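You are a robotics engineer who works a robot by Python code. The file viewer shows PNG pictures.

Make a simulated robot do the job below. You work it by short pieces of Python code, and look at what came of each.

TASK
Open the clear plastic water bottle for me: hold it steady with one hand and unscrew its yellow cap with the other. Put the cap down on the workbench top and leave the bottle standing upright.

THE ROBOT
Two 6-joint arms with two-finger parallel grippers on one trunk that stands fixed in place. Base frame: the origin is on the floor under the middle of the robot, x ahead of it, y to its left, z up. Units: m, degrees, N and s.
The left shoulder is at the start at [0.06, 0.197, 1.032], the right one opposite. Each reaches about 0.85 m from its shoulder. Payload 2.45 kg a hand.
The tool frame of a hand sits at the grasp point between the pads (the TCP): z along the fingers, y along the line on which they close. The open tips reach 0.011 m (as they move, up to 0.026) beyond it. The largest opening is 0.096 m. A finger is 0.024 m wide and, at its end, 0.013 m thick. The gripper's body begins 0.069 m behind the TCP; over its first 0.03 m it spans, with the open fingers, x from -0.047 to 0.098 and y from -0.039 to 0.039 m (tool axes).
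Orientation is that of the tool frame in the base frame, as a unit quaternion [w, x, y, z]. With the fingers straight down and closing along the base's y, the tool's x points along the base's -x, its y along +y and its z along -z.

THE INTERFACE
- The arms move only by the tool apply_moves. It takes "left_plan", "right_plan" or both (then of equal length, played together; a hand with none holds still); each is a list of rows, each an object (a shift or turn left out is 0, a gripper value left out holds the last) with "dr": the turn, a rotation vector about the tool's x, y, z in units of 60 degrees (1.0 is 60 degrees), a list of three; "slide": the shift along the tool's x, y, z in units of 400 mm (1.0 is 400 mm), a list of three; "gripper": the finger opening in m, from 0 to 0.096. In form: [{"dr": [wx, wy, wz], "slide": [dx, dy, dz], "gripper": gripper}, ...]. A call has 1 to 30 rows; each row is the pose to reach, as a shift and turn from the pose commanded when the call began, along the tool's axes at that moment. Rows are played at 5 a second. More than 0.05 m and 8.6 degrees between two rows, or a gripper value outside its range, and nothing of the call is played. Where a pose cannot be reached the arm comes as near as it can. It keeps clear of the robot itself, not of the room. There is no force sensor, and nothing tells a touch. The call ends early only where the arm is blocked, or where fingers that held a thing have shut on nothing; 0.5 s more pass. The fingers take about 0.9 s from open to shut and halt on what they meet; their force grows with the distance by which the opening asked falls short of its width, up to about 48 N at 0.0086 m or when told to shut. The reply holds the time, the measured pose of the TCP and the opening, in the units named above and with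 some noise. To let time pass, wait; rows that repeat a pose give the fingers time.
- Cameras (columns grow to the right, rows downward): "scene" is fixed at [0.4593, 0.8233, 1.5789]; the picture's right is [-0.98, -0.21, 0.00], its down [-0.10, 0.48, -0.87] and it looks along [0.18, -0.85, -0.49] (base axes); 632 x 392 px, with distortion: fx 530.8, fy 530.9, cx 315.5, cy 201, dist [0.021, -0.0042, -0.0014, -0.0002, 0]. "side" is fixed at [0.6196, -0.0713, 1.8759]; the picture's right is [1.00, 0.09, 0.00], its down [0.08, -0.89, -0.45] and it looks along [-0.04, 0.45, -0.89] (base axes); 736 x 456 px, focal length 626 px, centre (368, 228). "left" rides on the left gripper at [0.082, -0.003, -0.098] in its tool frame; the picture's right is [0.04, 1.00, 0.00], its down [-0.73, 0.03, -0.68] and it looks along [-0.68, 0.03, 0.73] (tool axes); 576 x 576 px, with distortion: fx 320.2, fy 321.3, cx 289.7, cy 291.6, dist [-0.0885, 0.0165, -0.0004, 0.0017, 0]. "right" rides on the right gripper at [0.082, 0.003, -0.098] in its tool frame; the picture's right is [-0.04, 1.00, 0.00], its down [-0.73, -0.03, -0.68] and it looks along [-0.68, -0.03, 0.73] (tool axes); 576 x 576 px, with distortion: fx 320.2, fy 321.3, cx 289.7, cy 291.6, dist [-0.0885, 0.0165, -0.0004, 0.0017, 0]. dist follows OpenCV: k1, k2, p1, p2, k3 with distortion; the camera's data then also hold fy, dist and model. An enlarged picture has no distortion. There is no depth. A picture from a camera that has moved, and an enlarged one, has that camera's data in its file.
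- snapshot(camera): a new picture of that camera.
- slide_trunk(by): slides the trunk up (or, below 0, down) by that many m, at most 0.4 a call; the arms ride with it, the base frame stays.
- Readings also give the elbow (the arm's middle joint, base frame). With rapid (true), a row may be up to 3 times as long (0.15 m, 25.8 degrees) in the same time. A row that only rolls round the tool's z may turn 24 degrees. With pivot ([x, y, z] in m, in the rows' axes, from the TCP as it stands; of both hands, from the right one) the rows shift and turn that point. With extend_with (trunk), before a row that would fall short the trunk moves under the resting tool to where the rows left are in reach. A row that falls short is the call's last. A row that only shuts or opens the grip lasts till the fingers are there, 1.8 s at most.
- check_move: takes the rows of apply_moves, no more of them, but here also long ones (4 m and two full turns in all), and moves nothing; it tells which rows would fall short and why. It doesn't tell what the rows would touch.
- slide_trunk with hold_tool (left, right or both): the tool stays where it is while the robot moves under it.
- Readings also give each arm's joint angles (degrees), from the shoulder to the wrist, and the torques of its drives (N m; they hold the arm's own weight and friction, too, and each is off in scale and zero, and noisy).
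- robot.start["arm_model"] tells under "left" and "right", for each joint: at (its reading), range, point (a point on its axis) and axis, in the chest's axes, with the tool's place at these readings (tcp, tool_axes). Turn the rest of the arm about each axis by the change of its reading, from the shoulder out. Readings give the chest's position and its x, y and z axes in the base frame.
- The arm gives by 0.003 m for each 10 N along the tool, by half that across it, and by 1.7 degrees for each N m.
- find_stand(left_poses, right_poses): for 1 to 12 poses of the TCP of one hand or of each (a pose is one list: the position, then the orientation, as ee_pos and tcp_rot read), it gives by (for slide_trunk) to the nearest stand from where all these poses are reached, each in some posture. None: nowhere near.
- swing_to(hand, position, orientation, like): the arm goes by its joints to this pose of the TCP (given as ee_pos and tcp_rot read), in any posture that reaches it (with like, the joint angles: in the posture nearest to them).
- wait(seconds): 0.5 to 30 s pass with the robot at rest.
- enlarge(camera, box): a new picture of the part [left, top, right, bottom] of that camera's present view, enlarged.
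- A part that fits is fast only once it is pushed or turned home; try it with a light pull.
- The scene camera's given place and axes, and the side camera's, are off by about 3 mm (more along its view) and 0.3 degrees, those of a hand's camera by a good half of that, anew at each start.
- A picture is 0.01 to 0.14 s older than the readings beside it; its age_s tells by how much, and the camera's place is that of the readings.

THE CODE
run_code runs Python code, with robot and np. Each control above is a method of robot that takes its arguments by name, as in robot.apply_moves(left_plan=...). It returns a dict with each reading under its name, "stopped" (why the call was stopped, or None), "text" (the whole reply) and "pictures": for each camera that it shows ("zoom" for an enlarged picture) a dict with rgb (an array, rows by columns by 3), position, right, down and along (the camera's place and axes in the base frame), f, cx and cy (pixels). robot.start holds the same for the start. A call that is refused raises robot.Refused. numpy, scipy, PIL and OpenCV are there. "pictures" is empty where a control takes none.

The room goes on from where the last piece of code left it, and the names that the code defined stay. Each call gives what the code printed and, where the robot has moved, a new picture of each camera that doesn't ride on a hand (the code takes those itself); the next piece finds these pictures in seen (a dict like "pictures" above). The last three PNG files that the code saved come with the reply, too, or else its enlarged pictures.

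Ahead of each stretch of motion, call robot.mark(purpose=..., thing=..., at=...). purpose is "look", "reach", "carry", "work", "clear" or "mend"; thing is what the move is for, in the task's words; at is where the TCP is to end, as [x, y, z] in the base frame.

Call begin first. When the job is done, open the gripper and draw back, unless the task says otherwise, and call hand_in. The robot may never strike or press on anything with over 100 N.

Request:
begin()

```text
The code runs in /workdir/runs/start0.
time: 0.0
left_ee_pos: [0.4258, 0.4138, 1.2325]
left_tcp_rot: [0.0, 0.0, 1.0, 0.0]
left_opening: 0.0959
left_joint angles: [9.0, 17.2, 0.0, 45.5, -21.6, 112.6, -18.1]
left_joint torques: [-3.6, -8.54, -0.26, -3.73, -0.19, -0.07, -0.07]
left_elbow: [0.1918, 0.3215, 1.3166]
right_ee_pos: [0.3711, -0.0094, 1.2327]
right_tcp_rot: [0.0, 0.0, 1.0, 0.0]
right_opening: 0.0958
right_joint angles: [-46.1, 22.9, 0.0, 66.5, -14.2, 104.9, 44.2]
right_joint torques: [-3.67, -10.15, -0.2, -6.23, 0.0, 0.02, -0.01]
right_elbow: [0.1716, -0.189, 1.3486]
trunk travel left (down, up): [-0.507, 0.083]
chest position: [0.0, 0.0004, 1.031]
chest axes: [[1.0, -0.0002, -0.0005], [0.0002, 1.0, 0.0], [0.0005, 0.0, 1.0]]
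at 0 s; pictures: scene, side
```

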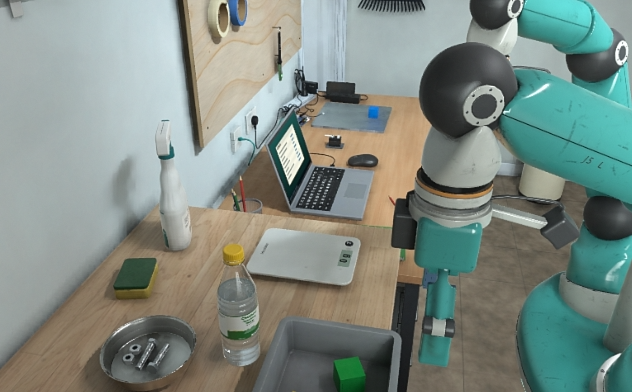

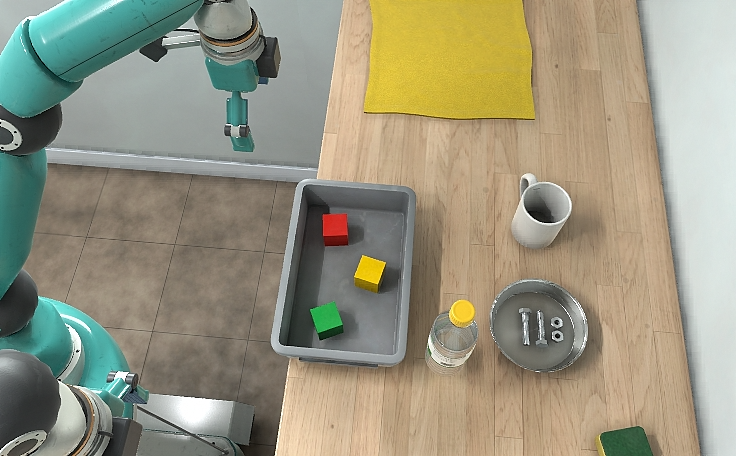

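```python
import json
from PIL import Image
s=robot.start
print(s.keys())
print(s['arm_model'])
for k,v in s['pictures'].items():
    print(k,{a:b for a,b in v.items() if a!='rgb'})
z1=robot.enlarge(camera='scene',box=[170,225,310,385])
z2=robot.enlarge(camera='side',box=[400,280,510,390])
for i,z in enumerate([z1,z2]):
    p=z['pictures']['zoom'];print({a:b for a,b in p.items() if a!='rgb'},p['rgb'].shape)
    Image.fromarray(p['rgb']).save(f'z{i}.png')
```

```text
dict_keys(['stopped', 'text', 'time', 'left_ee_pos', 'left_tcp_rot', 'left_opening', 'left_joint angles', 'left_joint torques', 'left_elbow', 'right_ee_pos', 'right_tcp_rot', 'right_opening', 'right_joint angles', 'right_joint torques', 'right_elbow', 'trunk travel left (down, up)', 'chest position', 'chest axes', 'pictures', 'arm_model'])
{'left': {'at': [8.98, 17.16, 0.0, 45.49, -21.57, 112.55, -18.12], 'range': [[-129.0, 129.0], [-84.0, 118.0], [0.0, 0.0], [2.0, 147.0], [-164.0, 164.0], [-115.0, 115.0], [-172.0, 172.0]], 'point': [[0.0596, 0.1429, -0.147], [0.0595, 0.1972, 0.0015], [0.0887, 0.2344, 0.0901], [0.1905, 0.3227, 0.2851], [0.2544, 0.3574, 0.3507], [0.4245, 0.4132, 0.4253], [0.4246, 0.4132, 0.3553]], 'axis': [[-0.0005, 0.3429, 0.9394], [-0.1558, 0.9279, -0.3388], [0.0, 0.0, 0.0], [-0.1558, 0.9279, -0.3388], [-0.8772, -0.2877, -0.3844], [-0.3119, 0.9501, 0.0007], [-0.0007, -0.001, 1.0]], 'slides': [False, False, False, False, False, False, False], 'tcp': [0.4247, 0.4134, 0.2037], 'tool_axes': [[-1.0, -0.0009, -0.0007], [-0.0009, 1.0, 0.001], [0.0007, 0.001, -1.0]]}, 'right': {'at': [-46.11, 22.95, 0.0, 66.46, -14.23, 104.88, 44.18], 'range': [[-129.0, 129.0], [-84.0, 118.0], [0.0, 0.0], [2.0, 147.0], [-164.0, 164.0], [-115.0, 115.0], [-172.0, 172.0]], 'point': [[0.0596, -0.143, -0.147], [0.0595,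 -0.1972, 0.0015], [0.0866, -0.2024, 0.0981], [0.1725, -0.1877, 0.3185], [0.2355, -0.1387, 0.3752], [0.3699, -0.0081, 0.4251], [0.3699, -0.0081, 0.3551]], 'axis': [[0.0005, 0.3429, -0.9394], [-0.7208, 0.6512, 0.2374], [0.0, 0.0, 0.0], [-0.7208, 0.6512, 0.2374], [0.6931, 0.6734, 0.2572], [-0.6969, 0.7172, -0.0001], [0.0003, 0.0001, -1.0]], 'slides': [False, False, False, False, False, False, False], 'tcp': [0.37, -0.008, 0.2035], 'tool_axes': [[-1.0, 0.0001, -0.0003], [0.0001, 1.0, 0.0001], [0.0003, 0.0001, -1.0]]}}
scene {'position': array([0.4593, 0.8233, 1.5789]), 'right': array([-0.9774, -0.2114,  0.    ]), 'down': array([-0.1042,  0.4817, -0.8701]), 'along': array([ 0.1839, -0.8505, -0.4928]), 'f': 530.8, 'cx': 315.5, 'cy': 201.0, 'fy': 530.9, 'dist': array([ 0.021 , -0.0042, -0.0014, -0.0002,  0.    ]), 'model': 'radial', 'age_s': 0.026}
right {'position': array([ 0.2907, -0.0048,  1.3324]), 'right': array([4.260e-02, 9.991e-01, 4.000e-04]), 'down': array([ 0.7336, -0.0316,  0.6789]), 'along': array([ 0.6782, -0.0286, -0.7343]), 'f': 320.2, 'cx': 289.7, 'cy': 291.6, 'fy': 321.3, 'dist': array([-0.0885,  0.0165, -0.0004,  0.0017,  0.    ]), 'model': 'radial', 'age_s': 0.026}
left {'position': array([0.3444, 0.4097, 1.3319]), 'right': array([-3.970e-02,  9.992e-01, -8.000e-04]), 'down': array([0.7331, 0.0297, 0.6794]), 'along': array([ 0.6789,  0.0264, -0.7338]), 'f': 320.2, 'cx': 289.7, 'cy': 291.6, 'fy': 321.3, 'dist': array([-0.0885,  0.0165, -0.0004,  0.0017,  0.    ]), 'model': 'radial', 'age_s': 0.05}
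side {'position': array([ 0.6196, -0.0713,  1.8759]), 'right': array([0.9959, 0.0908, 0.    ]), 'down': array([ 0.0809, -0.887 , -0.4547]), 'along': array([-0.0413,  0.4528, -0.8906]), 'f': 626.4, 'cx': 368.0, 'cy': 228.0, 'age_s': 0.029}
{'position': array([0.4593, 0.8233, 1.5789]), 'right': array([-0.9774, -0.2114,  0.    ]), 'down': array([-0.1042,  0.4817, -0.8701]), 'along': array([ 0.1839, -0.8505, -0.4928]), 'f': 1293.2, 'cx': 499.6, 'cy': -58.5, 'age_s': 0.026} (389, 632, 3)
{'position': array([ 0.6196, -0.0713,  1.8759]), 'right': array([0.9959, 0.0908, 0.    ]), 'down': array([ 0.0809, -0.887 , -0.4547]), 'along': array([-0.0413,  0.4528, -0.8906]), 'f': 2596.8, 'cx': 7.3, 'cy': -215.6, 'age_s': 0.029} (456, 736, 3)
at 0 s; pictures: z0.png, z1.png
```

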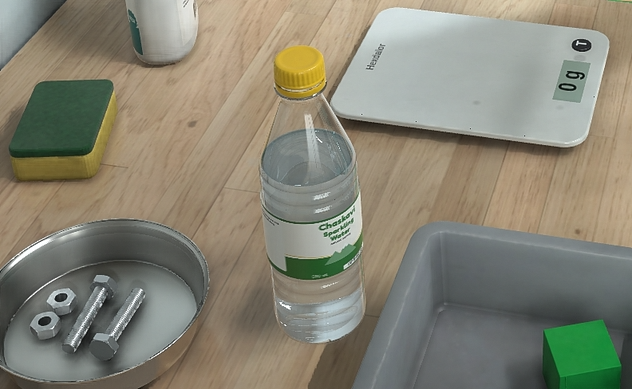

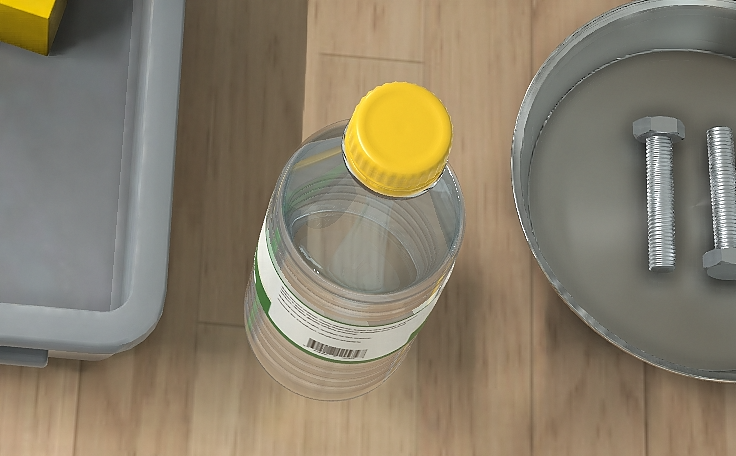

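```python
import cv2
from scipy.spatial.transform import Rotation as R
def ray(p,u,v):
    fx=p['f'];fy=p.get('fy',fx)
    if 'dist' in p and p['dist'] is not None:
        K=np.array([[fx,0,p['cx']],[0,fy,p['cy']],[0,0,1]])
        x,y=cv2.undistortPoints(np.array([[[u,v]]],float),K,np.array(p['dist'],float))[0,0]
    else: x,y=(u-p['cx'])/fx,(v-p['cy'])/fy
    d=p['right']*x+p['down']*y+p['along']
    return np.array(p['position']),d/np.linalg.norm(d)
def proj(p,X):
    X=np.atleast_2d(X)-p['position']
    c=np.stack([X@p['right'],X@p['down'],X@p['along']],1)
    fx=p['f'];fy=p.get('fy',fx)
    K=np.array([[fx,0,p['cx']],[0,fy,p['cy']],[0,0,1]],float)
    d=np.array(p['dist'],float) if 'dist' in p else np.zeros(5)
    return cv2.projectPoints(c,np.zeros(3),np.zeros(3),K,d)[0][:,0]
def tri(*rs):
    A=np.zeros((3,3));b=np.zeros(3)
    for o,d in rs:
        M=np.eye(3)-np.outer(d,d);A+=M;b+=M@o
    X=np.linalg.solve(A,b)
    return X,[float(np.linalg.norm(np.cross(X-o,d))) for o,d in rs]
def onz(p,u,v,z):
    o,d=ray(p,u,v);return o+d*(z-o[2])/d[2]
np.set_printoptions(precision=4,suppress=True)
P1=z1['pictures']['zoom'];P2=z2['pictures']['zoom']
print('cap top',tri(ray(P1,299,58),ray(P2,403,127)))
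SC=s['pictures']['scene'];SI=s['pictures']['side']
print('green',tri(ray(SC,348,368),ray(SI,325.5,317)))
print('sponge', tri(ray(P1,10,153),ray(SI,643,427)))
Image.fromarray(s['pictures']['left']['rgb']).save('l.png')
Image.fromarray(s['pictures']['right']['rgb']).save('r.png')
```

```text
cap top (array([0.7173, 0.206 , 1.1235]), [0.0018834705415059776, 0.0018834705415056])
green (array([0.5297, 0.2396, 0.9517]), [0.004413741256370986, 0.004413741256371215])
sponge (array([1.0039, 0.1208, 0.9338]), [0.000572456659410699, 0.0005724566594104953])
at 0 s; pictures: l.png, r.png
```

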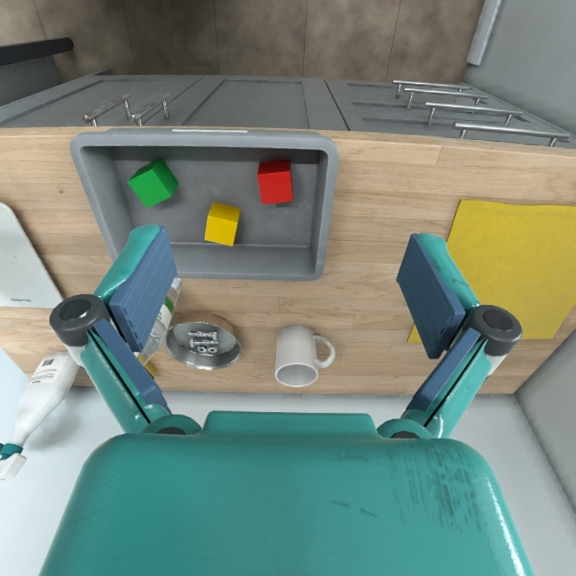

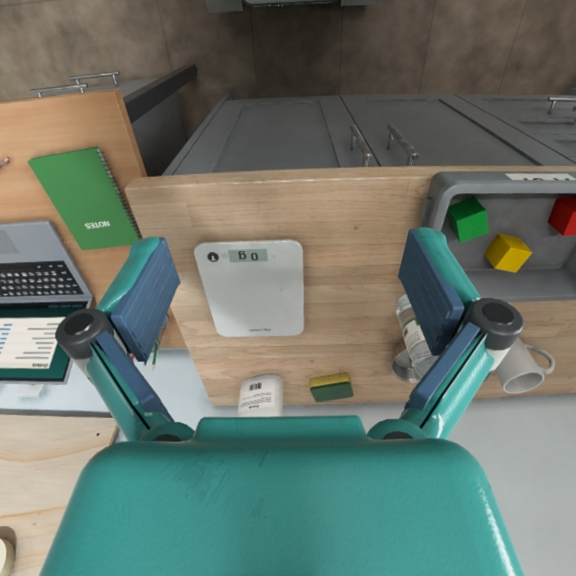

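```python
L0=s['pictures']['left'];R0=s['pictures']['right']
def zoom(cam,box,name):
    p=robot.enlarge(camera=cam,box=box)['pictures']['zoom']
    Image.fromarray(p['rgb']).save(name);return p
A=zoom('scene',[100,200,420,392],'a.png')
B=zoom('side',[250,150,640,400],'b.png')
C=zoom('right',[170,150,490,470],'c.png')
```

```text
at 0 s; pictures: a.png, b.png, c.png
```

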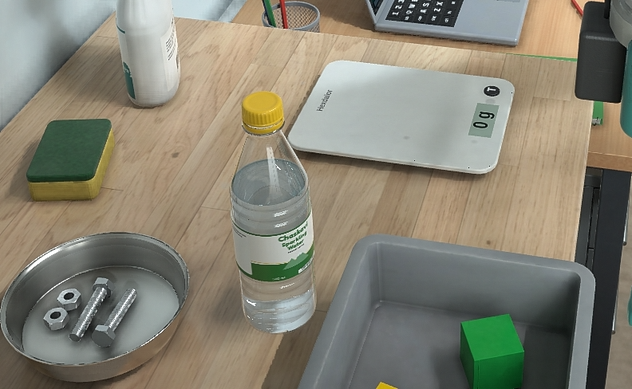

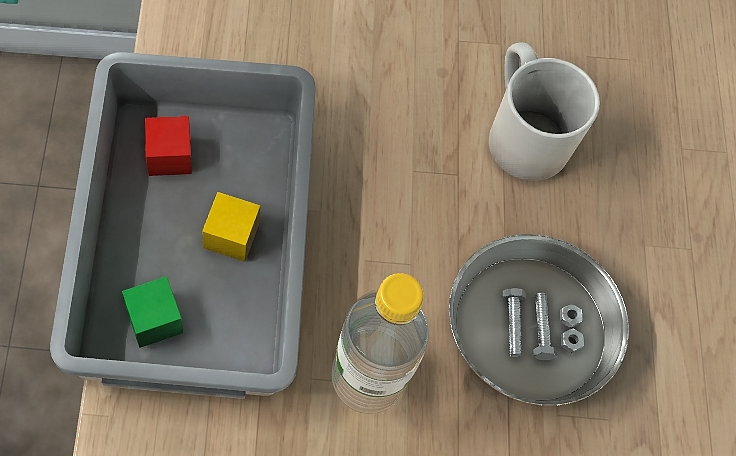

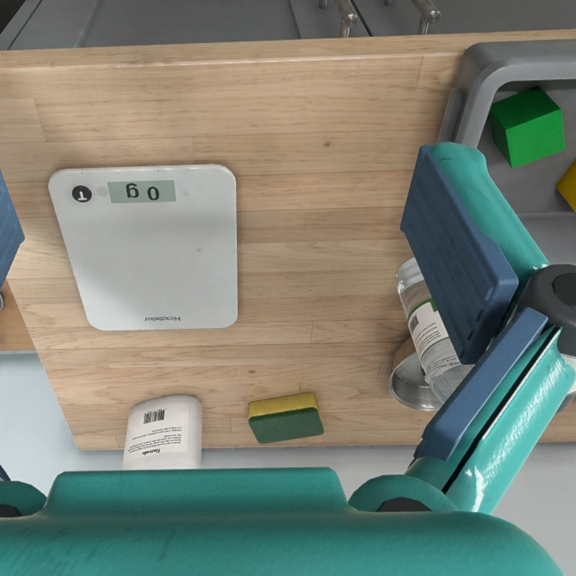

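```python
print('knot',tri(ray(C,327,144),ray(A,488,243)))
print('cloth',tri(ray(L0,460,200),ray(SI,364,112)))
print('cloth2',tri(ray(L0,407,342),ray(SI,535,119)))
print('T',tri(ray(C,82,194),ray(A,491,91)))
print('nut',tri(ray(B,573,340),ray(A,68,297)))
print('nut',tri(ray(B,572,315),ray(A,55,316)))
print('green corner',tri(ray(B,122,292),ray(A,523,352)))
print('green corner',tri(ray(B,182,319),ray(A,461,321)))
print('bin corner far right',tri(ray(B,291,385),ray(A,359,240)))
print('bin corner near right',tri(ray(B,56,364),ray(A,591,268),ray(C,470,48)))
print('bin corner far left',tri(ray(B,310,72),ray(L0,319,277)))
print('bin corner near left',tri(ray(B,103,57),ray(L0,335,141)))
print('mug top',tri(ray(B,553,97),ray(L0,297,375)))
print('bowl top',tri(ray(B,538,320),ray(A,94,299)))
for z in [0.91,0.92]:
    print(z,'edge',onz(SI,276,450,z),onz(SI,342,5,z),onz(A,592,115,z))
    print('bottle base', onz(P1,320,343,z), onz(P2,330,401,z))
    print('scale',onz(C,237,327,z+.015),onz(C,237,165,z+.015),onz(C,90,330,z+.015))
    print('sponge',onz(C,250,402,z),onz(C,315,393,z))
    print('spray',onz(A,152,100,z))
```

```text
knot (array([0.5578, 0.0857, 0.9053]), [0.0014007034737817817, 0.0014007034737816366])
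cloth (array([0.5444, 0.6657, 0.9103]), [0.0009508080365924332, 0.0009508080365925794])
cloth2 (array([0.8696, 0.6798, 0.9107]), [9.916933909768338e-05, 9.916933909788818e-05])
T (array([ 0.592 , -0.1407,  0.9208]), [0.0011423088330584333, 0.0011423088330583127])
nut (array([0.8898, 0.2494, 0.9273]), [0.0023023775625555447, 0.002302377562555472])
nut (array([0.8896, 0.2716, 0.9277]), [0.002052169383658363, 0.002052169383658206])
green corner (array([0.5034, 0.2485, 0.9512]), [0.0032567522403653786, 0.003256752240365281])
green corner (array([0.5562, 0.229 , 0.9524]), [0.0024814509873565867, 0.0024814509873565425])
bin corner far right (array([0.652 , 0.1764, 0.9718]), [0.00399416343728974, 0.003994163437289756])
bin corner near right (array([0.4564, 0.1691, 0.9662]), [0.007526610969400543, 0.007418384775448673, 0.009531664966148533])
bin corner far left (array([0.6459, 0.4651, 0.9737]), [0.001007122534227441, 0.0010071225342272927])
bin corner near left (array([0.4545, 0.4635, 0.9738]), [0.001438736311223741, 0.0014387363112239866])
mug top (array([0.859 , 0.4433, 1.0024]), [0.00019856340008099347, 0.00019856340008082667])
bowl top (array([0.8574, 0.2597, 0.9418]), [0.0028928516251419257, 0.002892851625142219])
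0.91 edge [0.4737 0.0436 0.91  ] [0.4719 0.9424 0.91  ] [ 0.4799 -0.1352  0.91  ]
bottle base [0.7112 0.2345 0.91  ] [0.7179 0.1739 0.91  ]
scale [0.7847 0.0015 0.925 ] [0.562  0.0045 0.925 ] [ 0.7827 -0.1698  0.925 ]
sponge [0.9678 0.0177 0.91  ] [0.949  0.1071 0.91  ]
spray [ 0.9623 -0.0602  0.91  ]
0.92 edge [0.4752 0.0424 0.92  ] [0.4734 0.9319 0.92  ] [ 0.4796 -0.1208  0.92  ]
bottle base [0.7074 0.2433 0.92  ] [0.7169 0.1713 0.92  ]
scale [0.7726 0.0013 0.935 ] [0.5554 0.0043 0.935 ] [ 0.7707 -0.1658  0.935 ]
sponge [0.9517 0.0172 0.92  ] [0.9335 0.1045 0.92  ]
spray [ 0.9548 -0.047   0.92  ]
at 0 s; pictures: none, as the robot has not moved
```

```python
Z1=zoom('scene',[183,232,283,294],'z1.png')
Z2=zoom('side',[400,280,523,356],'z2.png')
def yellow(p):
    h=cv2.cvtColor(p['rgb'],cv2.COLOR_RGB2HSV)
    m=((h[...,0]>17)&(h[...,0]<32)&(h[...,1]>150)&(h[...,2]>70)).astype(np.uint8)
    m=cv2.morphologyEx(m,cv2.MORPH_CLOSE,np.ones((5,5),np.uint8))
    return m
def capmask(p,X):
    m=yellow(p);n,lab,st,ce=cv2.connectedComponentsWithStats(m)
    uv=proj(p,X)[0]
    ids=[i for i in range(1,n) if st[i,4]>100]
    i=min(ids,key=lambda i:np.linalg.norm(ce[i]-uv))
    return (lab==i).astype(np.uint8),st[i]
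from scipy.optimize import least_squares
ang=np.linspace(0,2*np.pi,90,endpoint=False)
dirs=np.stack([np.cos(ang[::3]),np.sin(ang[::3])],1)
def ring(x,y,z,r): return np.stack([x+r*np.cos(ang),y+r*np.sin(ang),z+0*ang],1)
def fitcap(ps,X0):
    sup=[]
    for p in ps:
        m,st=capmask(p,X0);pts=np.argwhere(m)[:,::-1];sup.append((pts@dirs.T).max(0)+.5)
    def f(q):
        x,y,z,r,h=q[:5]
        out=[]
        for k,(p,su) in enumerate(zip(ps,sup)):
            dx=q[5]*(1 if k==0 else -1)
            P=np.vstack([ring(x+dx,y,z,r-.001),ring(x+dx,y,z-.001,r),ring(x+dx,y,z-h,r)])
            out.append((proj(p,P)@dirs.T).max(0)-su)
        return np.concatenate(out)
    r=least_squares(f,[*X0,.016,.016,0],x_scale=.001);return r.x,np.abs(r.fun).mean()
print(fitcap([Z1,Z2],[.717,.206,1.1235]))
im=cv2.resize(P1['rgb'],None,fx=2.5,fy=2.5,interpolation=cv2.INTER_CUBIC)
for z in np.arange(0.91,1.07,0.02):
    uv=(proj(P1,ring(.719,.206,z,.0315))+.5)*2.5
    cv2.polylines(im,[uv[5:55].astype(np.int32)],False,(255,0,0),1)
    cv2.putText(im,f'{z:.2f}',tuple(uv[50].astype(int)+[10,0]),0,.5,(255,0,0),1)
Image.fromarray(im[50:950,500:1100]).save('o.png')
```

```text
(array([0.7178, 0.2054, 1.1223, 0.0154, 0.0182, 0.0024]), np.float64(0.8119171556043523))
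at 0 s; pictures: z1.png, z2.png, o.png
```

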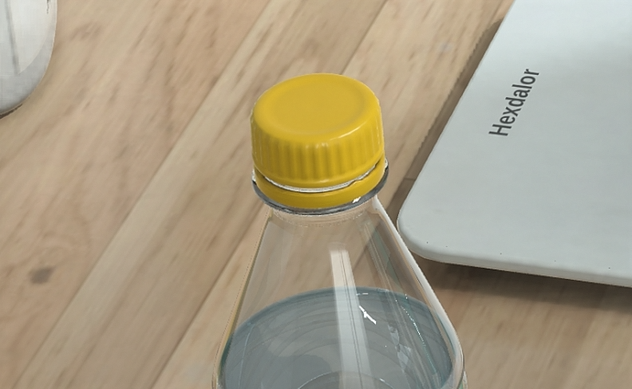

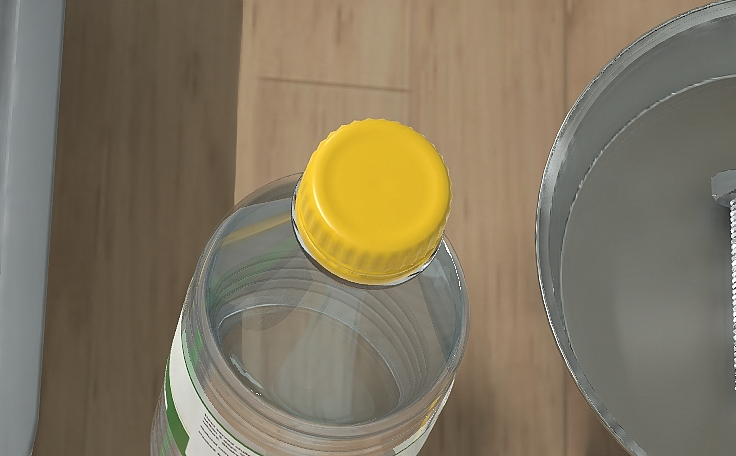

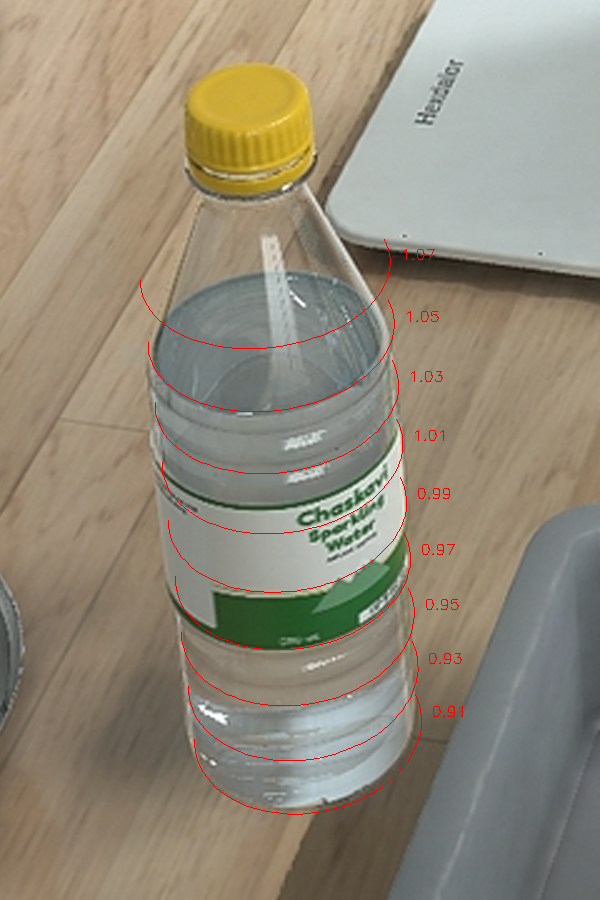

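```python
AM=s['arm_model'];CH=np.array(s['chest position'])
IDX=[0,1,3,4,5,6]
def fk(h,q,full=False):
    m=AM[h];Rm=np.eye(3);t=np.zeros(3);pts=[]
    for i in range(7):
        a=np.array(m['axis'][i]);p=np.array(m['point'][i])
        pts.append(Rm@p+t+CH)
        if np.linalg.norm(a)<.5: continue
        Ri=R.from_rotvec(a/np.linalg.norm(a)*np.radians(q[i]-m['at'][i])).as_matrix()
        t=t+Rm@(p-Ri@p);Rm=Rm@Ri
    P=Rm@np.array(m['tcp'])+t+CH;O=R.from_matrix(Rm@np.array(m['tool_axes']).T)
    return (P,O,np.array(pts)) if full else (P,O)
def ik(h,P,O,q0):
    rg=np.array(AM[h]['range'])[IDX]
    def ex(x):
        q=np.zeros(7);q[IDX]=x;return q
    def f(x):
        p,o=fk(h,ex(x));return np.r_[(p-P)*1000,np.degrees((o*O.inv()).as_rotvec())*3]
    r=least_squares(f,np.clip(np.array(q0)[IDX],rg[:,0]+.01,rg[:,1]-.01),bounds=(rg[:,0],rg[:,1]))
    return ex(r.x),np.linalg.norm(r.fun)
DOWN=R.from_quat([0,1,0,0])
def Rz(a): return R.from_euler('z',a,degrees=True)
def side(phi,th,roll=0): return Rz(phi)*R.from_euler('y',-(90-th),degrees=True)*DOWN*Rz(roll)
def wq(O): x=O.as_quat();return [float(x[3]),*map(float,x[:3])]
def fq(q): return R.from_quat([*q[1:],q[0]])
qR=np.array(s['right_joint angles']);qL=np.array(s['left_joint angles'])
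np.set_printoptions(precision=3,suppress=True,linewidth=160)
for th,roll in [(25,0),(20,0),(8,180)]:
    for P,phi in [([.667,.118,1.03],60),([.718,.205,1.0],60),([.64,.11,1.02],55),([.57,.09,1.015],50),([.57,.09,1.015],60)]:
        q0=qR.copy()
        q,e=ik('right',np.array(P),side(phi,th,0),q0)
        if roll: 
            q[6]+=180 if q[6]<0 else -180
            q,e=ik('right',np.array(P),side(phi,th,roll),q)
        pts=fk('right',q,True)[2]
        print(th,roll,P,phi,q.round(0),round(e,1),'elbow',pts[3],'wrist',pts[5])
for P in [[.57,.09,1.145],[.57,.09,1.19],[.55,.09,1.145],[.55,.09,1.19],[.53,.09,1.2],[.53,.56,.935],[.58,.56,.935],[.55,.085,.935]]:
    q,e=ik('left',np.array(P),DOWN,qL);print(P,q.round(0),round(e,1),fk('left',q,True)[2][3])
```

```text
25 0 [0.667, 0.118, 1.03] 60 [ -18.   51.    0.   76.   69.   27. -105.] 0.0 elbow [ 0.33  -0.177  1.232] wrist [ 0.567 -0.056  1.124]
25 0 [0.718, 0.205, 1.0] 60 [-23.  73.   0.  41.  47.  30. -77.] 0.0 elbow [ 0.364 -0.098  1.136] wrist [0.618 0.031 1.094]
25 0 [0.64, 0.11, 1.02] 55 [ -19.   46.    0.   89.   93.   21. -127.] 0.0 elbow [ 0.312 -0.185  1.255] wrist [ 0.525 -0.055  1.114]
25 0 [0.57, 0.09, 1.015] 50 [-22.  37.   0. 111. -43. -22.  12.] 0.0 elbow [ 0.271 -0.203  1.294] wrist [ 0.441 -0.064  1.109]
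25 0 [0.57, 0.09, 1.015] 60 [ -18.   38.    0.  106.  103.   26. -143.] 0.0 elbow [ 0.282 -0.212  1.285] wrist [ 0.47  -0.084  1.109]
20 0 [0.667, 0.118, 1.03] 60 [ -17.   52.    0.   78.   84.   29. -120.] 0.0 elbow [ 0.332 -0.181  1.229] wrist [ 0.563 -0.062  1.106]
20 0 [0.718, 0.205, 1.0] 60 [-22.  72.   0.  46.  64.  28. -94.] 0.0 elbow [ 0.365 -0.105  1.139] wrist [0.614 0.025 1.076]
20 0 [0.64, 0.11, 1.02] 55 [-18.  47.   0.  91. -72. -26.  37.] 0.0 elbow [ 0.315 -0.188  1.251] wrist [ 0.521 -0.061  1.096]
20 0 [0.57, 0.09, 1.015] 50 [-20.  38.   0. 113. -39. -30.   6.] 0.0 elbow [ 0.278 -0.204  1.289] wrist [ 0.436 -0.07   1.091]
20 0 [0.57, 0.09, 1.015] 60 [-16.  39.   0. 108. -67. -32.  27.] 0.0 elbow [ 0.288 -0.215  1.279] wrist [ 0.466 -0.09   1.091]
8 180 [0.667, 0.118, 1.03] 60 [-14.  54.   0.  83. 108.  40.  35.] 0.0 elbow [ 0.343 -0.186  1.214] wrist [ 0.557 -0.072  1.061]
8 180 [0.718, 0.205, 1.0] 60 [ -20.   73.    0.   52.  -82.  -33. -128.] 0.0 elbow [ 0.371 -0.113  1.13 ] wrist [0.608 0.015 1.031]
8 180 [0.64, 0.11, 1.02] 55 [ -15.   50.    0.   95.  -55.  -41. -161.] 0.0 elbow [ 0.329 -0.191  1.234] wrist [ 0.514 -0.07   1.051]
8 180 [0.57, 0.09, 1.015] 50 [-19.  42.   0. 119. -29. -51. 172.] 13.0 elbow [ 0.298 -0.196  1.271] wrist [ 0.417 -0.069  1.042]
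8 180 [0.57, 0.09, 1.015] 60 [ -13.   43.    0.  111.  -57.  -48. -167.] 0.0 elbow [ 0.307 -0.217  1.259] wrist [ 0.46  -0.1    1.046]
[0.57, 0.09, 1.145] [-23.  51.   0.  27. -19. 109.  18.] 0.0 [0.32  0.157 1.242]
[0.57, 0.09, 1.19] [-25.  52.   0.  16. -21. 115.  16.] 14.4 [0.32  0.146 1.239]
[0.55, 0.09, 1.145] [-24.  43.   0.  43. -19. 102.  21.] 0.0 [0.292 0.177 1.275]
[0.55, 0.09, 1.19] [-25.  49.   0.  22. -20. 115.  17.] 4.8 [0.31  0.152 1.253]
[0.53, 0.09, 1.2] [-26.  45.   0.  27. -20. 115.  19.] 0.4 [0.295 0.159 1.27 ]
[0.53, 0.56, 0.935] [ 32.  48.   0.  40. -17.  81. -31.] 0.0 [0.29  0.402 1.168]
[0.58, 0.56, 0.935] [ 30.  62.   0.  13. -18.  91. -33.] 13.7 [0.33  0.386 1.098]
[0.55, 0.085, 0.935] [-17.  44.   0.  81. -22.  62.  28.] 0.0 [0.308 0.201 1.26 ]
at 0 s; pictures: none, as the robot has not moved
```

```python
from scipy.spatial.transform import Slerp
cmd={h:(np.array(s[h+'_ee_pos']),fq(s[h+'_tcp_rot'])) for h in ['left','right']}
last=s
def ease(n,a=.25):
    t=np.arange(1,n+1)/n;v=1/(1-a)
    return np.where(t<a,v*t*t/(2*a),np.where(t>1-a,1-v*(1-t)**2/(2*a),v*(t-a/2)))
def bez(ctrl,ss):
    def ev(t):
        c=np.array(ctrl,float)
        while len(c)>1: c=c[:-1]*(1-t)+c[1:]*t
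        return c[0]
    T=np.linspace(0,1,300);P=np.array([ev(t) for t in T]);L=np.r_[0,np.cumsum(np.linalg.norm(np.diff(P,axis=0),axis=1))]
    if L[-1]<1e-9: return [P[0] for _ in ss]
    return [ev(np.interp(x*L[-1],L,T)) for x in ss]
def path(h,ctrl,O,n,a=.25,start=None):
    P0,O0=start or cmd[h];ss=np.clip(ease(n,a),0,1)
    Ps=bez([P0,*ctrl],ss)
    if O is None: Os=[O0]*n
    elif isinstance(O,R):
        sl=Slerp([0,1],R.concatenate([O0,O]));Os=[sl(x) for x in ss]
    else: Os=[Rz(O*x)*O0 for x in ss]
    return list(zip(Ps,Os))
def rows(h,poses,g=None):
    P0,O0=cmd[h];out=[];prev=np.zeros(3)
    for i,(P,O) in enumerate(poses):
        rv=(O0.inv()*O).as_rotvec();n=np.linalg.norm(rv)
        if n>1e-6:
            alt=rv-rv/n*2*np.pi
            if np.linalg.norm(alt-prev)<np.linalg.norm(rv-prev): rv=alt
        prev=rv
        r={'dr':[round(float(x),6) for x in np.degrees(rv)/60],'slide':[round(float(x),6) for x in O0.inv().apply(P-P0)/.4]}
        gi=g[i] if isinstance(g,(list,np.ndarray)) else g
        if gi is not None: r['gripper']=float(gi)
        out.append(r)
    return out
def sim(h,poses,q=None,every=1,start=None):
    q=np.array(last[h+'_joint angles']) if q is None else q;pp=start or cmd[h]
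    for i,(P,O) in enumerate(poses):
        q,e=ik(h,P,O,q)
        if i%every==0 or i==len(poses)-1: print(i,P,q.round(0),round(e,1),'step',round(np.linalg.norm(P-pp[0]),3),round(np.degrees((O*pp[1].inv()).magnitude()),1))
        pp=(P,O)
    return q
def report(r):
    print('t',r['time'],'stopped',r['stopped'],'chest',r['chest position'])
    for h in ['left','right']:
        print(h,r[h+'_ee_pos'],'err mm',((np.array(r[h+'_ee_pos'])-cmd[h][0])*1000).round(1),'deg',np.degrees((fq(r[h+'_tcp_rot'])*cmd[h][1].inv()).as_rotvec()).round(2),'open',r[h+'_opening'],'\n  q',r[h+'_joint angles'],'tau',r[h+'_joint torques'])
def go(L=None,Rr=None,gl=None,gr=None,**kw):
    global last
    a={}
    if L: a['left_plan']=rows('left',L,gl)
    if Rr: a['right_plan']=rows('right',Rr,gr)
    r=robot.apply_moves(**a,**kw)
    if L: cmd['left']=L[-1]
    if Rr: cmd['right']=Rr[-1]
    last=r;report(r)
    if r['stopped']: print(r['text'])
    return r
BOT=np.array([.718,.2055,1.0]);OG=side(60,25);ap=OG.apply([0,0,1])
pre=BOT-.085*ap
p1=path('right',[pre-.09*ap,pre],OG,15)
q=sim('right',p1)
p2=path('right',[BOT],None,5,start=p1[-1]);q=sim('right',p2,q,2,start=p1[-1])
p3=path('right',[BOT+[0,0,.03],[.725,.06,1.02],[.64,.085,1.015],[.535,.085,1.01]],5,20,start=p2[-1]);q=sim('right',p3,q,1,start=p2[-1])
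pl=path('left',[[.52,.13,1.21],[.535,.085,1.18]],-180,27,a=.2);sim('left',pl,None,3)
print(robot.check_move(right_plan=rows('right',p1+p2+p3[1::2]))['text'])
```

```text
0 [ 0.375 -0.008  1.23 ] [-46.  23.   0.  67. -14. 103.  43.] 0.0 step 0.005 1.0
1 [ 0.387 -0.005  1.223] [-45.  23.   0.  69. -15.  99.  41.] 0.0 step 0.014 3.1
2 [0.407 0.001 1.212] [-44.  22.   0.  72. -16.  93.  37.] 0.0 step 0.024 5.1
3 [0.434 0.01  1.195] [-42.  22.   0.  75. -16.  83.  32.] 0.0 step 0.033 7.1
4 [0.463 0.019 1.178] [-39.  23.   0.  79. -16.  73.  26.] 0.0 step 0.035 7.7
5 [0.492 0.029 1.16 ] [-37.  24.   0.  82. -16.  62.  19.] 0.0 step 0.035 7.7
6 [0.521 0.04  1.142] [-34.  25.   0.  84. -14.  52.  12.] 0.0 step 0.035 7.7
7 [0.549 0.052 1.125] [-31.  28.   0.  86. -10.  42.   2.] 0.0 step 0.035 7.7
8 [0.578 0.064 1.107] [-28.  31.   0.  86.  -3.  33. -10.] 0.0 step 0.035 7.7
9 [0.605 0.078 1.089] [-25.  35.   0.  84.  10.  26. -28.] 0.0 step 0.035 7.7
10 [0.632 0.094 1.072] [-23.  41.   0.  81.  28.  23. -52.] 0.0 step 0.035 7.7
11 [0.655 0.111 1.056] [-21.  46.   0.  77.  46.  23. -75.] 0.0 step 0.033 7.1
12 [0.67  0.125 1.044] [-20.  51.   0.  73.  56.  25. -88.] 0.0 step 0.024 5.1
13 [0.677 0.135 1.038] [-20.  54.   0.  70.  61.  27. -95.] 0.0 step 0.014 3.1
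14 [0.679 0.139 1.036] [-20.  55.   0.  69.  63.  27. -97.] 0.0 step 0.005 1.0
0 [0.684 0.146 1.032] [-20.  57.   0.  66.  62.  27. -95.] 0.0 step 0.009 0.0
2 [0.704 0.181 1.013] [-22.  65.   0.  54.  55.  28. -86.] 0.0 step 0.023 0.0
4 [0.718 0.205 1.   ] [-23.  73.   0.  41.  47.  30. -77.] 0.0 step 0.009 0.0
0 [0.718 0.205 1.002] [-23.  73.   0.  41.  47.  31. -76.] 0.0 step 0.002 0.0
1 [0.718 0.203 1.006] [-23.  73.   0.  41.  46.  31. -76.] 0.0 step 0.005 0.1
2 [0.718 0.195 1.011] [-22.  71.   0.  42.  47.  31. -77.] 0.0 step 0.009 0.2
3 [0.717 0.183 1.015] [-21.  69.   0.  45.  48.  32. -79.] 0.0 step 0.012 0.2
4 [0.715 0.168 1.018] [-20.  67.   0.  49.  51.  32. -83.] 0.0 step 0.016 0.3
5 [0.711 0.15  1.019] [-19.  64.   0.  54.  54.  32. -87.] 0.0 step 0.018 0.3
6 [0.704 0.134 1.02 ] [-17.  61.   0.  59.  57.  32. -92.] 0.0 step 0.018 0.3
7 [0.694 0.119 1.02 ] [-16.  58.   0.  64.  60.  32. -97.] 0.0 step 0.018 0.3
8 [0.682 0.106 1.019] [ -15.   55.    0.   70.   64.   32. -102.] 0.0 step 0.018 0.3
9 [0.667 0.097 1.018] [ -15.   52.    0.   76.   68.   31. -108.] 0.0 step 0.018 0.3
10 [0.65  0.09  1.017] [ -14.   49.    0.   82.   73.   31. -113.] 0.0 step 0.018 0.3
11 [0.633 0.086 1.015] [ -14.   46.    0.   87.   77.   30. -118.] 0.0 step 0.018 0.3
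12 [0.615 0.085 1.014] [ -15.   44.    0.   92.   81.   30. -123.] 0.0 step 0.018 0.3
13 [0.597 0.084 1.013] [ -15.   42.    0.   97.   86.   30. -128.] 0.0 step 0.018 0.3
14 [0.58  0.084 1.012] [ -15.   40.    0.  101.   90.   30. -133.] 0.0 step 0.018 0.3
15 [0.564 0.085 1.011] [ -16.   38.    0.  105.   94.   30. -137.] 0.0 step 0.016 0.3
16 [0.551 0.085 1.011] [ -16.   37.    0.  108.   97.   30. -141.] 0.0 step 0.013 0.2
17 [0.542 0.085 1.01 ] [ -17.   36.    0.  110.   99.   30. -143.] 0.0 step 0.009 0.2
18 [0.537 0.085 1.01 ] [ -17.   36.    0.  111.  100.   30. -144.] 0.0 step 0.005 0.1
19 [0.535 0.085 1.01 ] [ -17.   35.    0.  112.  100.   30. -144.] 0.0 step 0.002 0.0
0 [0.426 0.412 1.232] [  9.  17.   0.  46. -21. 112. -19.] 0.0 step 0.002 0.8
3 [0.433 0.391 1.231] [  6.  17.   0.  49. -21. 111. -26.] 0.0 step 0.011 5.4
6 [0.448 0.348 1.227] [ -0.  17.   0.  52. -21. 109. -43.] 0.0 step 0.016 8.3
9 [0.463 0.301 1.222] [ -6.  19.   0.  54. -21. 108. -61.] 0.0 step 0.016 8.3
12 [0.478 0.255 1.217] [-11.  22.   0.  53. -21. 107. -80.] 0.0 step 0.016 8.3
15 [0.494 0.209 1.211] [ -16.   27.    0.   51.  -20.  107. -100.] 0.0 step 0.016 8.3
18 [0.509 0.163 1.204] [ -20.   32.    0.   47.  -20.  108. -121.] 0.0 step 0.016 8.3
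21 [0.524 0.118 1.193] [ -24.   38.    0.   40.  -19.  109. -142.] 0.0 step 0.016 8.2
24 [0.533 0.09  1.183] [ -26.   43.    0.   36.  -19.  109. -156.] 0.0 step 0.008 3.9
26 [0.535 0.085 1.18 ] [ -26.   43.    0.   36.  -19.  109. -159.] 0.0 step 0.002 0.8
every row is in reach
at 0 s; pictures: scene, side
```

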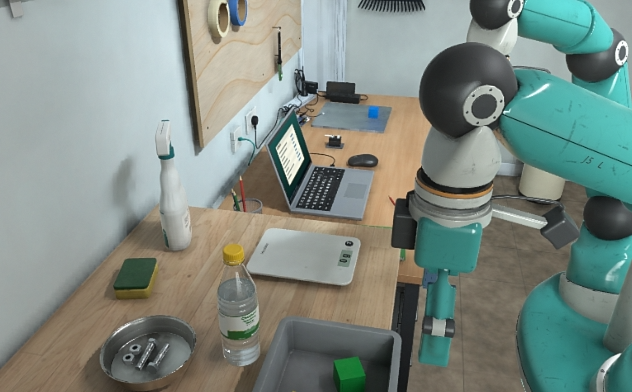

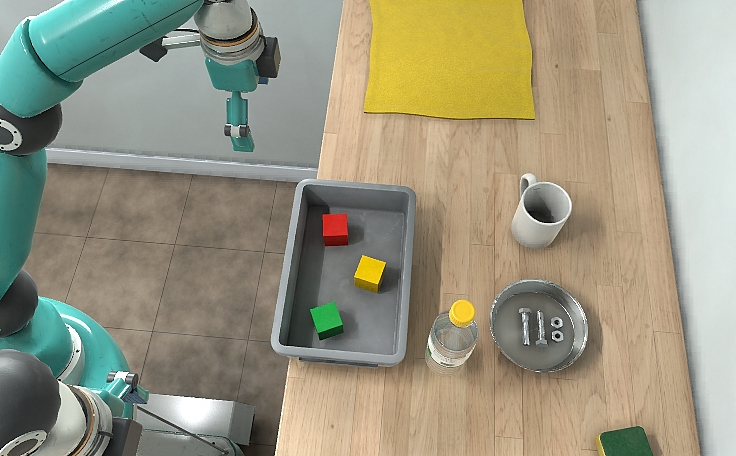

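```python
robot.mark(purpose='reach',thing='clear plastic water bottle',at=BOT.tolist())
r=go(Rr=p1,gr=.096)
pr=robot.snapshot(camera='right')['pictures']['right']
im=pr['rgb'].copy()
for z in [.97,1.018]:
    cv2.polylines(im,[proj(pr,ring(BOT[0],BOT[1],z,.0325)).round().astype(np.int32)],True,(255,0,0),1)
Image.fromarray(im).resize((1152,1152)).save('r.png')
```

```text
t 4.1 stopped None chest [0.0001, 0.0004, 1.031]
left [0.4256, 0.4135, 1.2321] err mm [-0.2 -0.3 -0.4] deg [0.   0.11 0.  ] open 0.0959 
  q [9.0, 17.0, 0.0, 45.8, -21.6, 112.4, -18.1] tau [-3.68, -8.51, -0.09, -3.61, -0.18, -0.09, -0.07]
right [0.6803, 0.1385, 1.0363] err mm [ 0.8 -0.3  0.4] deg [-0.13  0.19 -0.13] open 0.0958 
  q [-19.9, 54.2, 0.0, 69.5, 62.9, 26.7, -96.6] tau [-7.06, -20.64, -0.13, -7.34, 0.55, 0.05, 0.03]
at 4 s; pictures: scene, side, r.png
```

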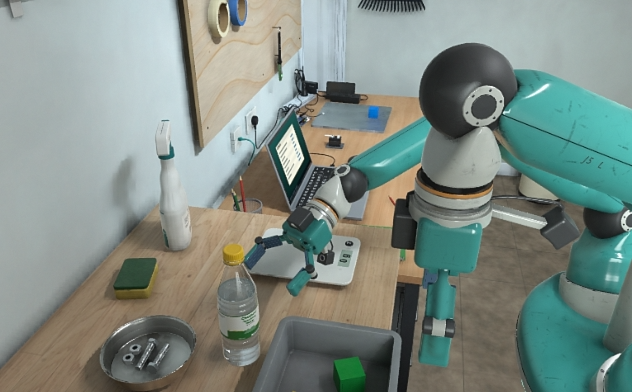

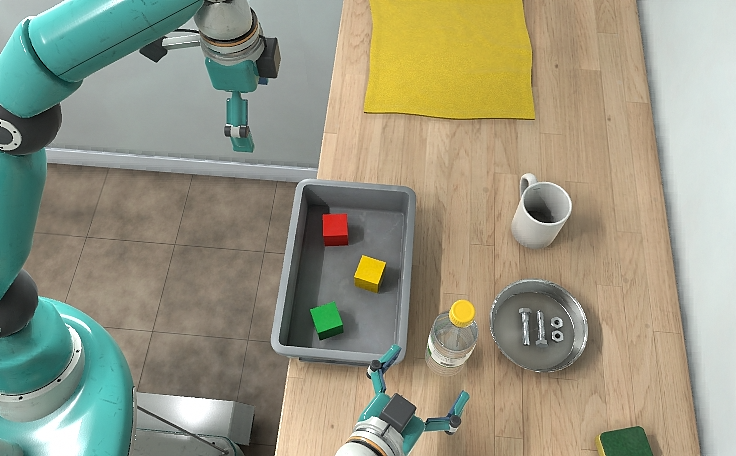

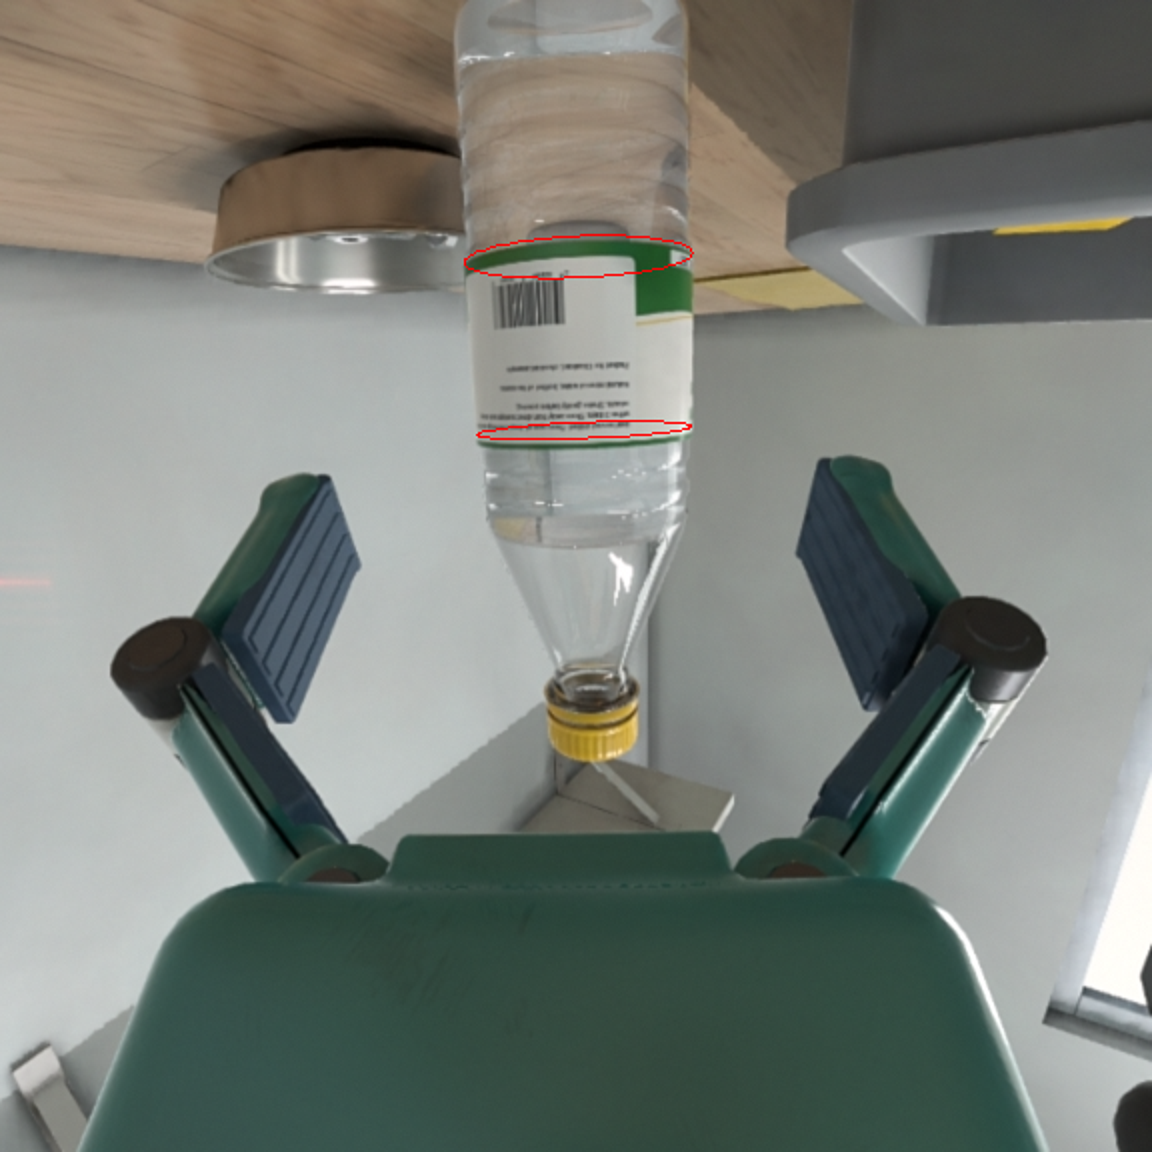

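```python
ZC=zoom('right',[248,305,344,401],'zc.png')
p2=path('right',[BOT+[-.0005,.0002,0]],None,5)
r=go(Rr=p2+[p2[-1]],gr=[.096,.096,.096,.09,.082,.058])
ZA=zoom('scene',[130,215,390,376],'a.png')
```

```text
t 6.4 stopped None chest [0.0001, 0.0005, 1.031]
left [0.4256, 0.4136, 1.232] err mm [-0.2 -0.2 -0.5] deg [0.   0.11 0.  ] open 0.0959 
  q [9.0, 17.0, 0.0, 45.8, -21.6, 112.4, -18.1] tau [-3.67, -8.49, -0.26, -3.73, -0.17, -0.08, -0.05]
right [0.7163, 0.2062, 1.0026] err mm [-1.2  0.5  2.6] deg [-0.23 -0.01  0.22] open 0.0608 
  q [-23.2, 72.4, 0.0, 41.7, 46.9, 30.2, -76.9] tau [-6.93, -22.88, 0.08, -7.31, 0.63, -0.45, -0.03]
at 6 s; pictures: scene, side, zc.png, a.png
```

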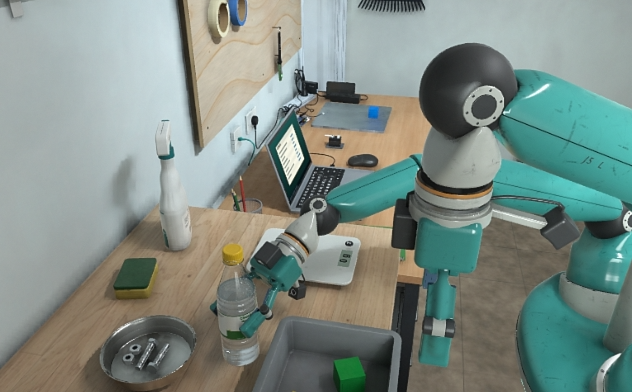

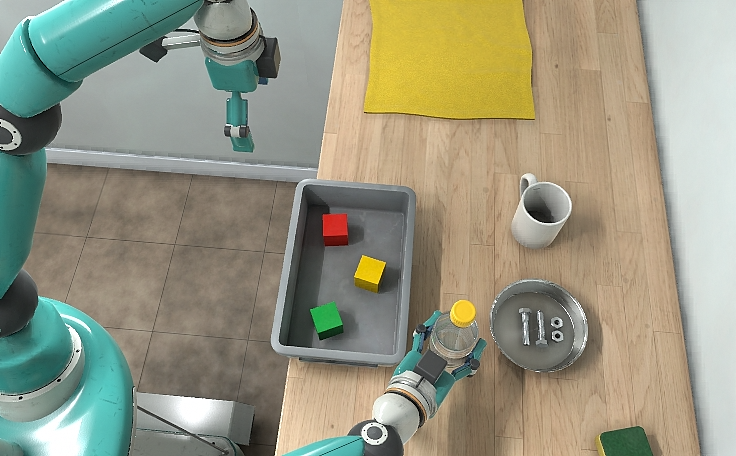

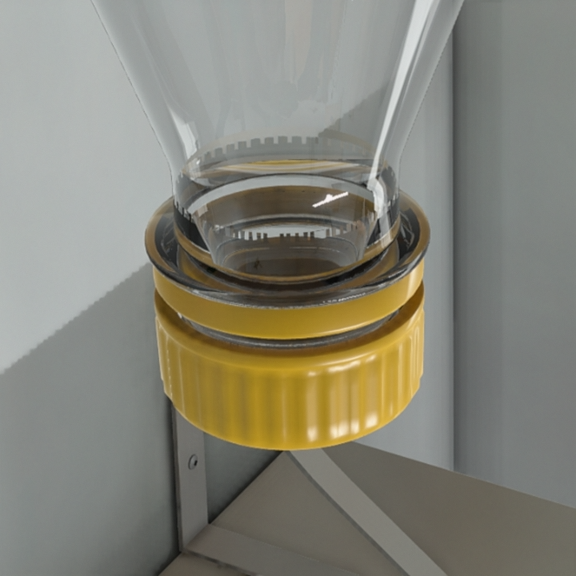

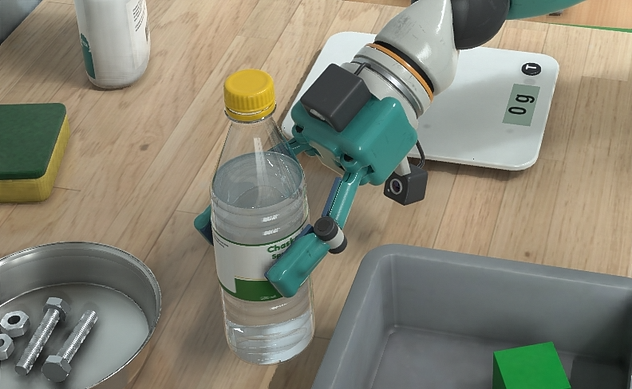

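```python
def hitcyl(p,u,v,c,r):
    o,d=ray(p,u,v);a=d[:2]@d[:2];b=2*d[:2]@(o[:2]-c);cc=(o[:2]-c)@(o[:2]-c)-r*r
    return o+d*(-b-np.sqrt(b*b-4*a*cc))/(2*a)
np.set_printoptions(precision=4)
for v in [449,347,338,308]: print(v,hitcyl(ZC,292,v,BOT[:2],.0153))
for u,v in [(155,315),(425,308),(145,240),(431,232)]:
    o,d=ray(ZC,u,v);dd=d[:2]/np.linalg.norm(d[:2]);w=BOT[:2]-o[:2];print(dd[0]*w[1]-dd[1]*w[0])
Z1b=zoom('scene',[183,232,283,294],'z1.png')
Z2b=zoom('side',[400,280,523,356],'z2.png')
print(fitcap([Z1b,Z2b],[.717,.206,1.1235]))
pr2=robot.snapshot(camera='right')['pictures']['right']
im=pr2['rgb'].copy()
for z in [.9705,1.02]:
    cv2.polylines(im,[proj(pr2,ring(BOT[0],BOT[1],z,.0325)).round().astype(np.int32)],True,(255,0,0),1)
Image.fromarray(im).save('r.png')
GRASP=(np.array(last['right_ee_pos']),fq(last['right_tcp_rot']))
```

```text
449 [0.7105 0.1921 1.1252]
347 [0.7102 0.1924 1.1122]
338 [0.7101 0.1924 1.1111]
308 [0.71   0.1924 1.1074]
0.01614027418217716
-0.015789882809644648
0.016774728832723587
-0.01658637792026832
(array([0.7188, 0.2053, 1.1224, 0.0154, 0.0181, 0.0024]), np.float64(0.8348517029316065))
at 6 s; pictures: z1.png, z2.png, r.png
```

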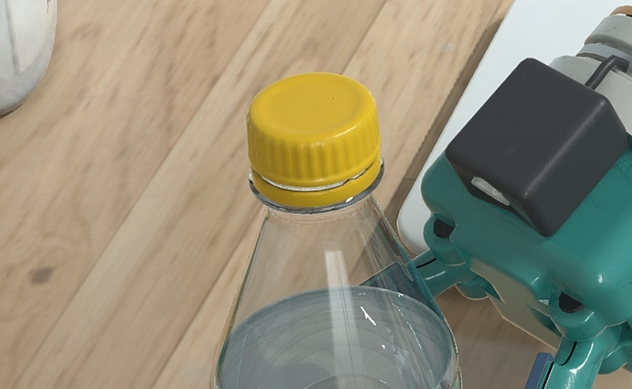

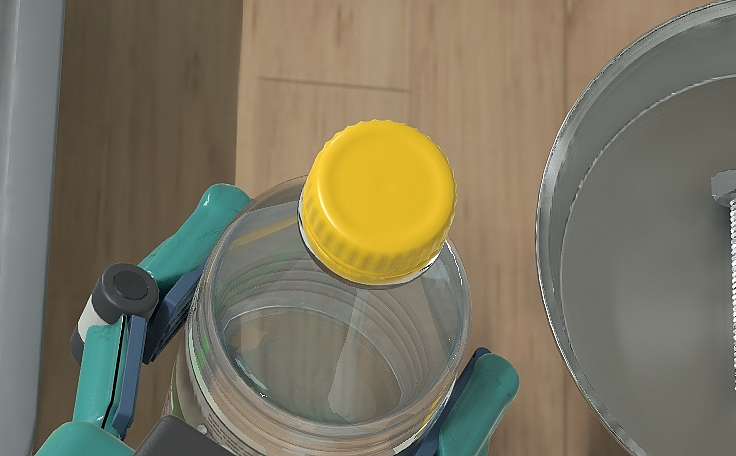

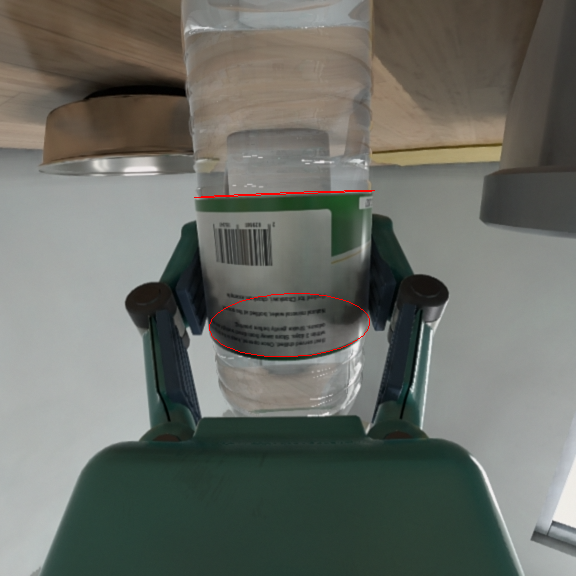

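```python
HOLD=np.array([.535,.085,1.012])
p3=path('right',[cmd['right'][0]+[0,0,.035],[.725,.06,1.022],[.64,.085,1.018],HOLD],5,21)
pl=path('left',[[.525,.12,1.21],[.537,.085,1.183]],-182,27,a=.18)
p3=p3+[p3[-1]]*6
c=robot.check_move(right_plan=rows('right',p3),left_plan=rows('left',pl))['text'];print(c)
if 'every row is in reach' in c:
    robot.mark(purpose='carry',thing='clear plastic water bottle',at=HOLD.tolist())
    r=go(L=pl,Rr=p3,gr=.054,gl=[.096]*14+[.052]*13)
    ZA=zoom('scene',[250,150,450,330],'a.png')
    PL=robot.snapshot(camera='left')['pictures']['left'];Image.fromarray(PL['rgb']).save('l.png')
    pr3=robot.snapshot(camera='right')['pictures']['right'];Image.fromarray(pr3['rgb']).save('r.png')
```

```text
every row is in reach
t 12.4 stopped None chest [0.0006, -0.0003, 1.0311]
left [0.538, 0.0852, 1.1824] err mm [ 1.   0.2 -0.6] deg [-0.23  0.12  0.28] open 0.0525 
  q [-26.0, 45.0, 0.0, 31.5, -19.1, 111.4, -161.5] tau [-5.13, -11.09, -0.27, -3.94, -0.19, -0.1, -0.03]
right [0.5345, 0.0858, 1.0131] err mm [-0.5  0.8  1.1] deg [-0.2  -0.02  0.17] open 0.0598 
  q [-17.4, 34.7, 0.0, 111.7, 99.9, 29.4, -143.5] tau [-5.79, -17.29, -0.15, -7.48, 0.54, 1.88, 0.04]
at 12 s; pictures: scene, side, a.png, l.png, r.png
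```

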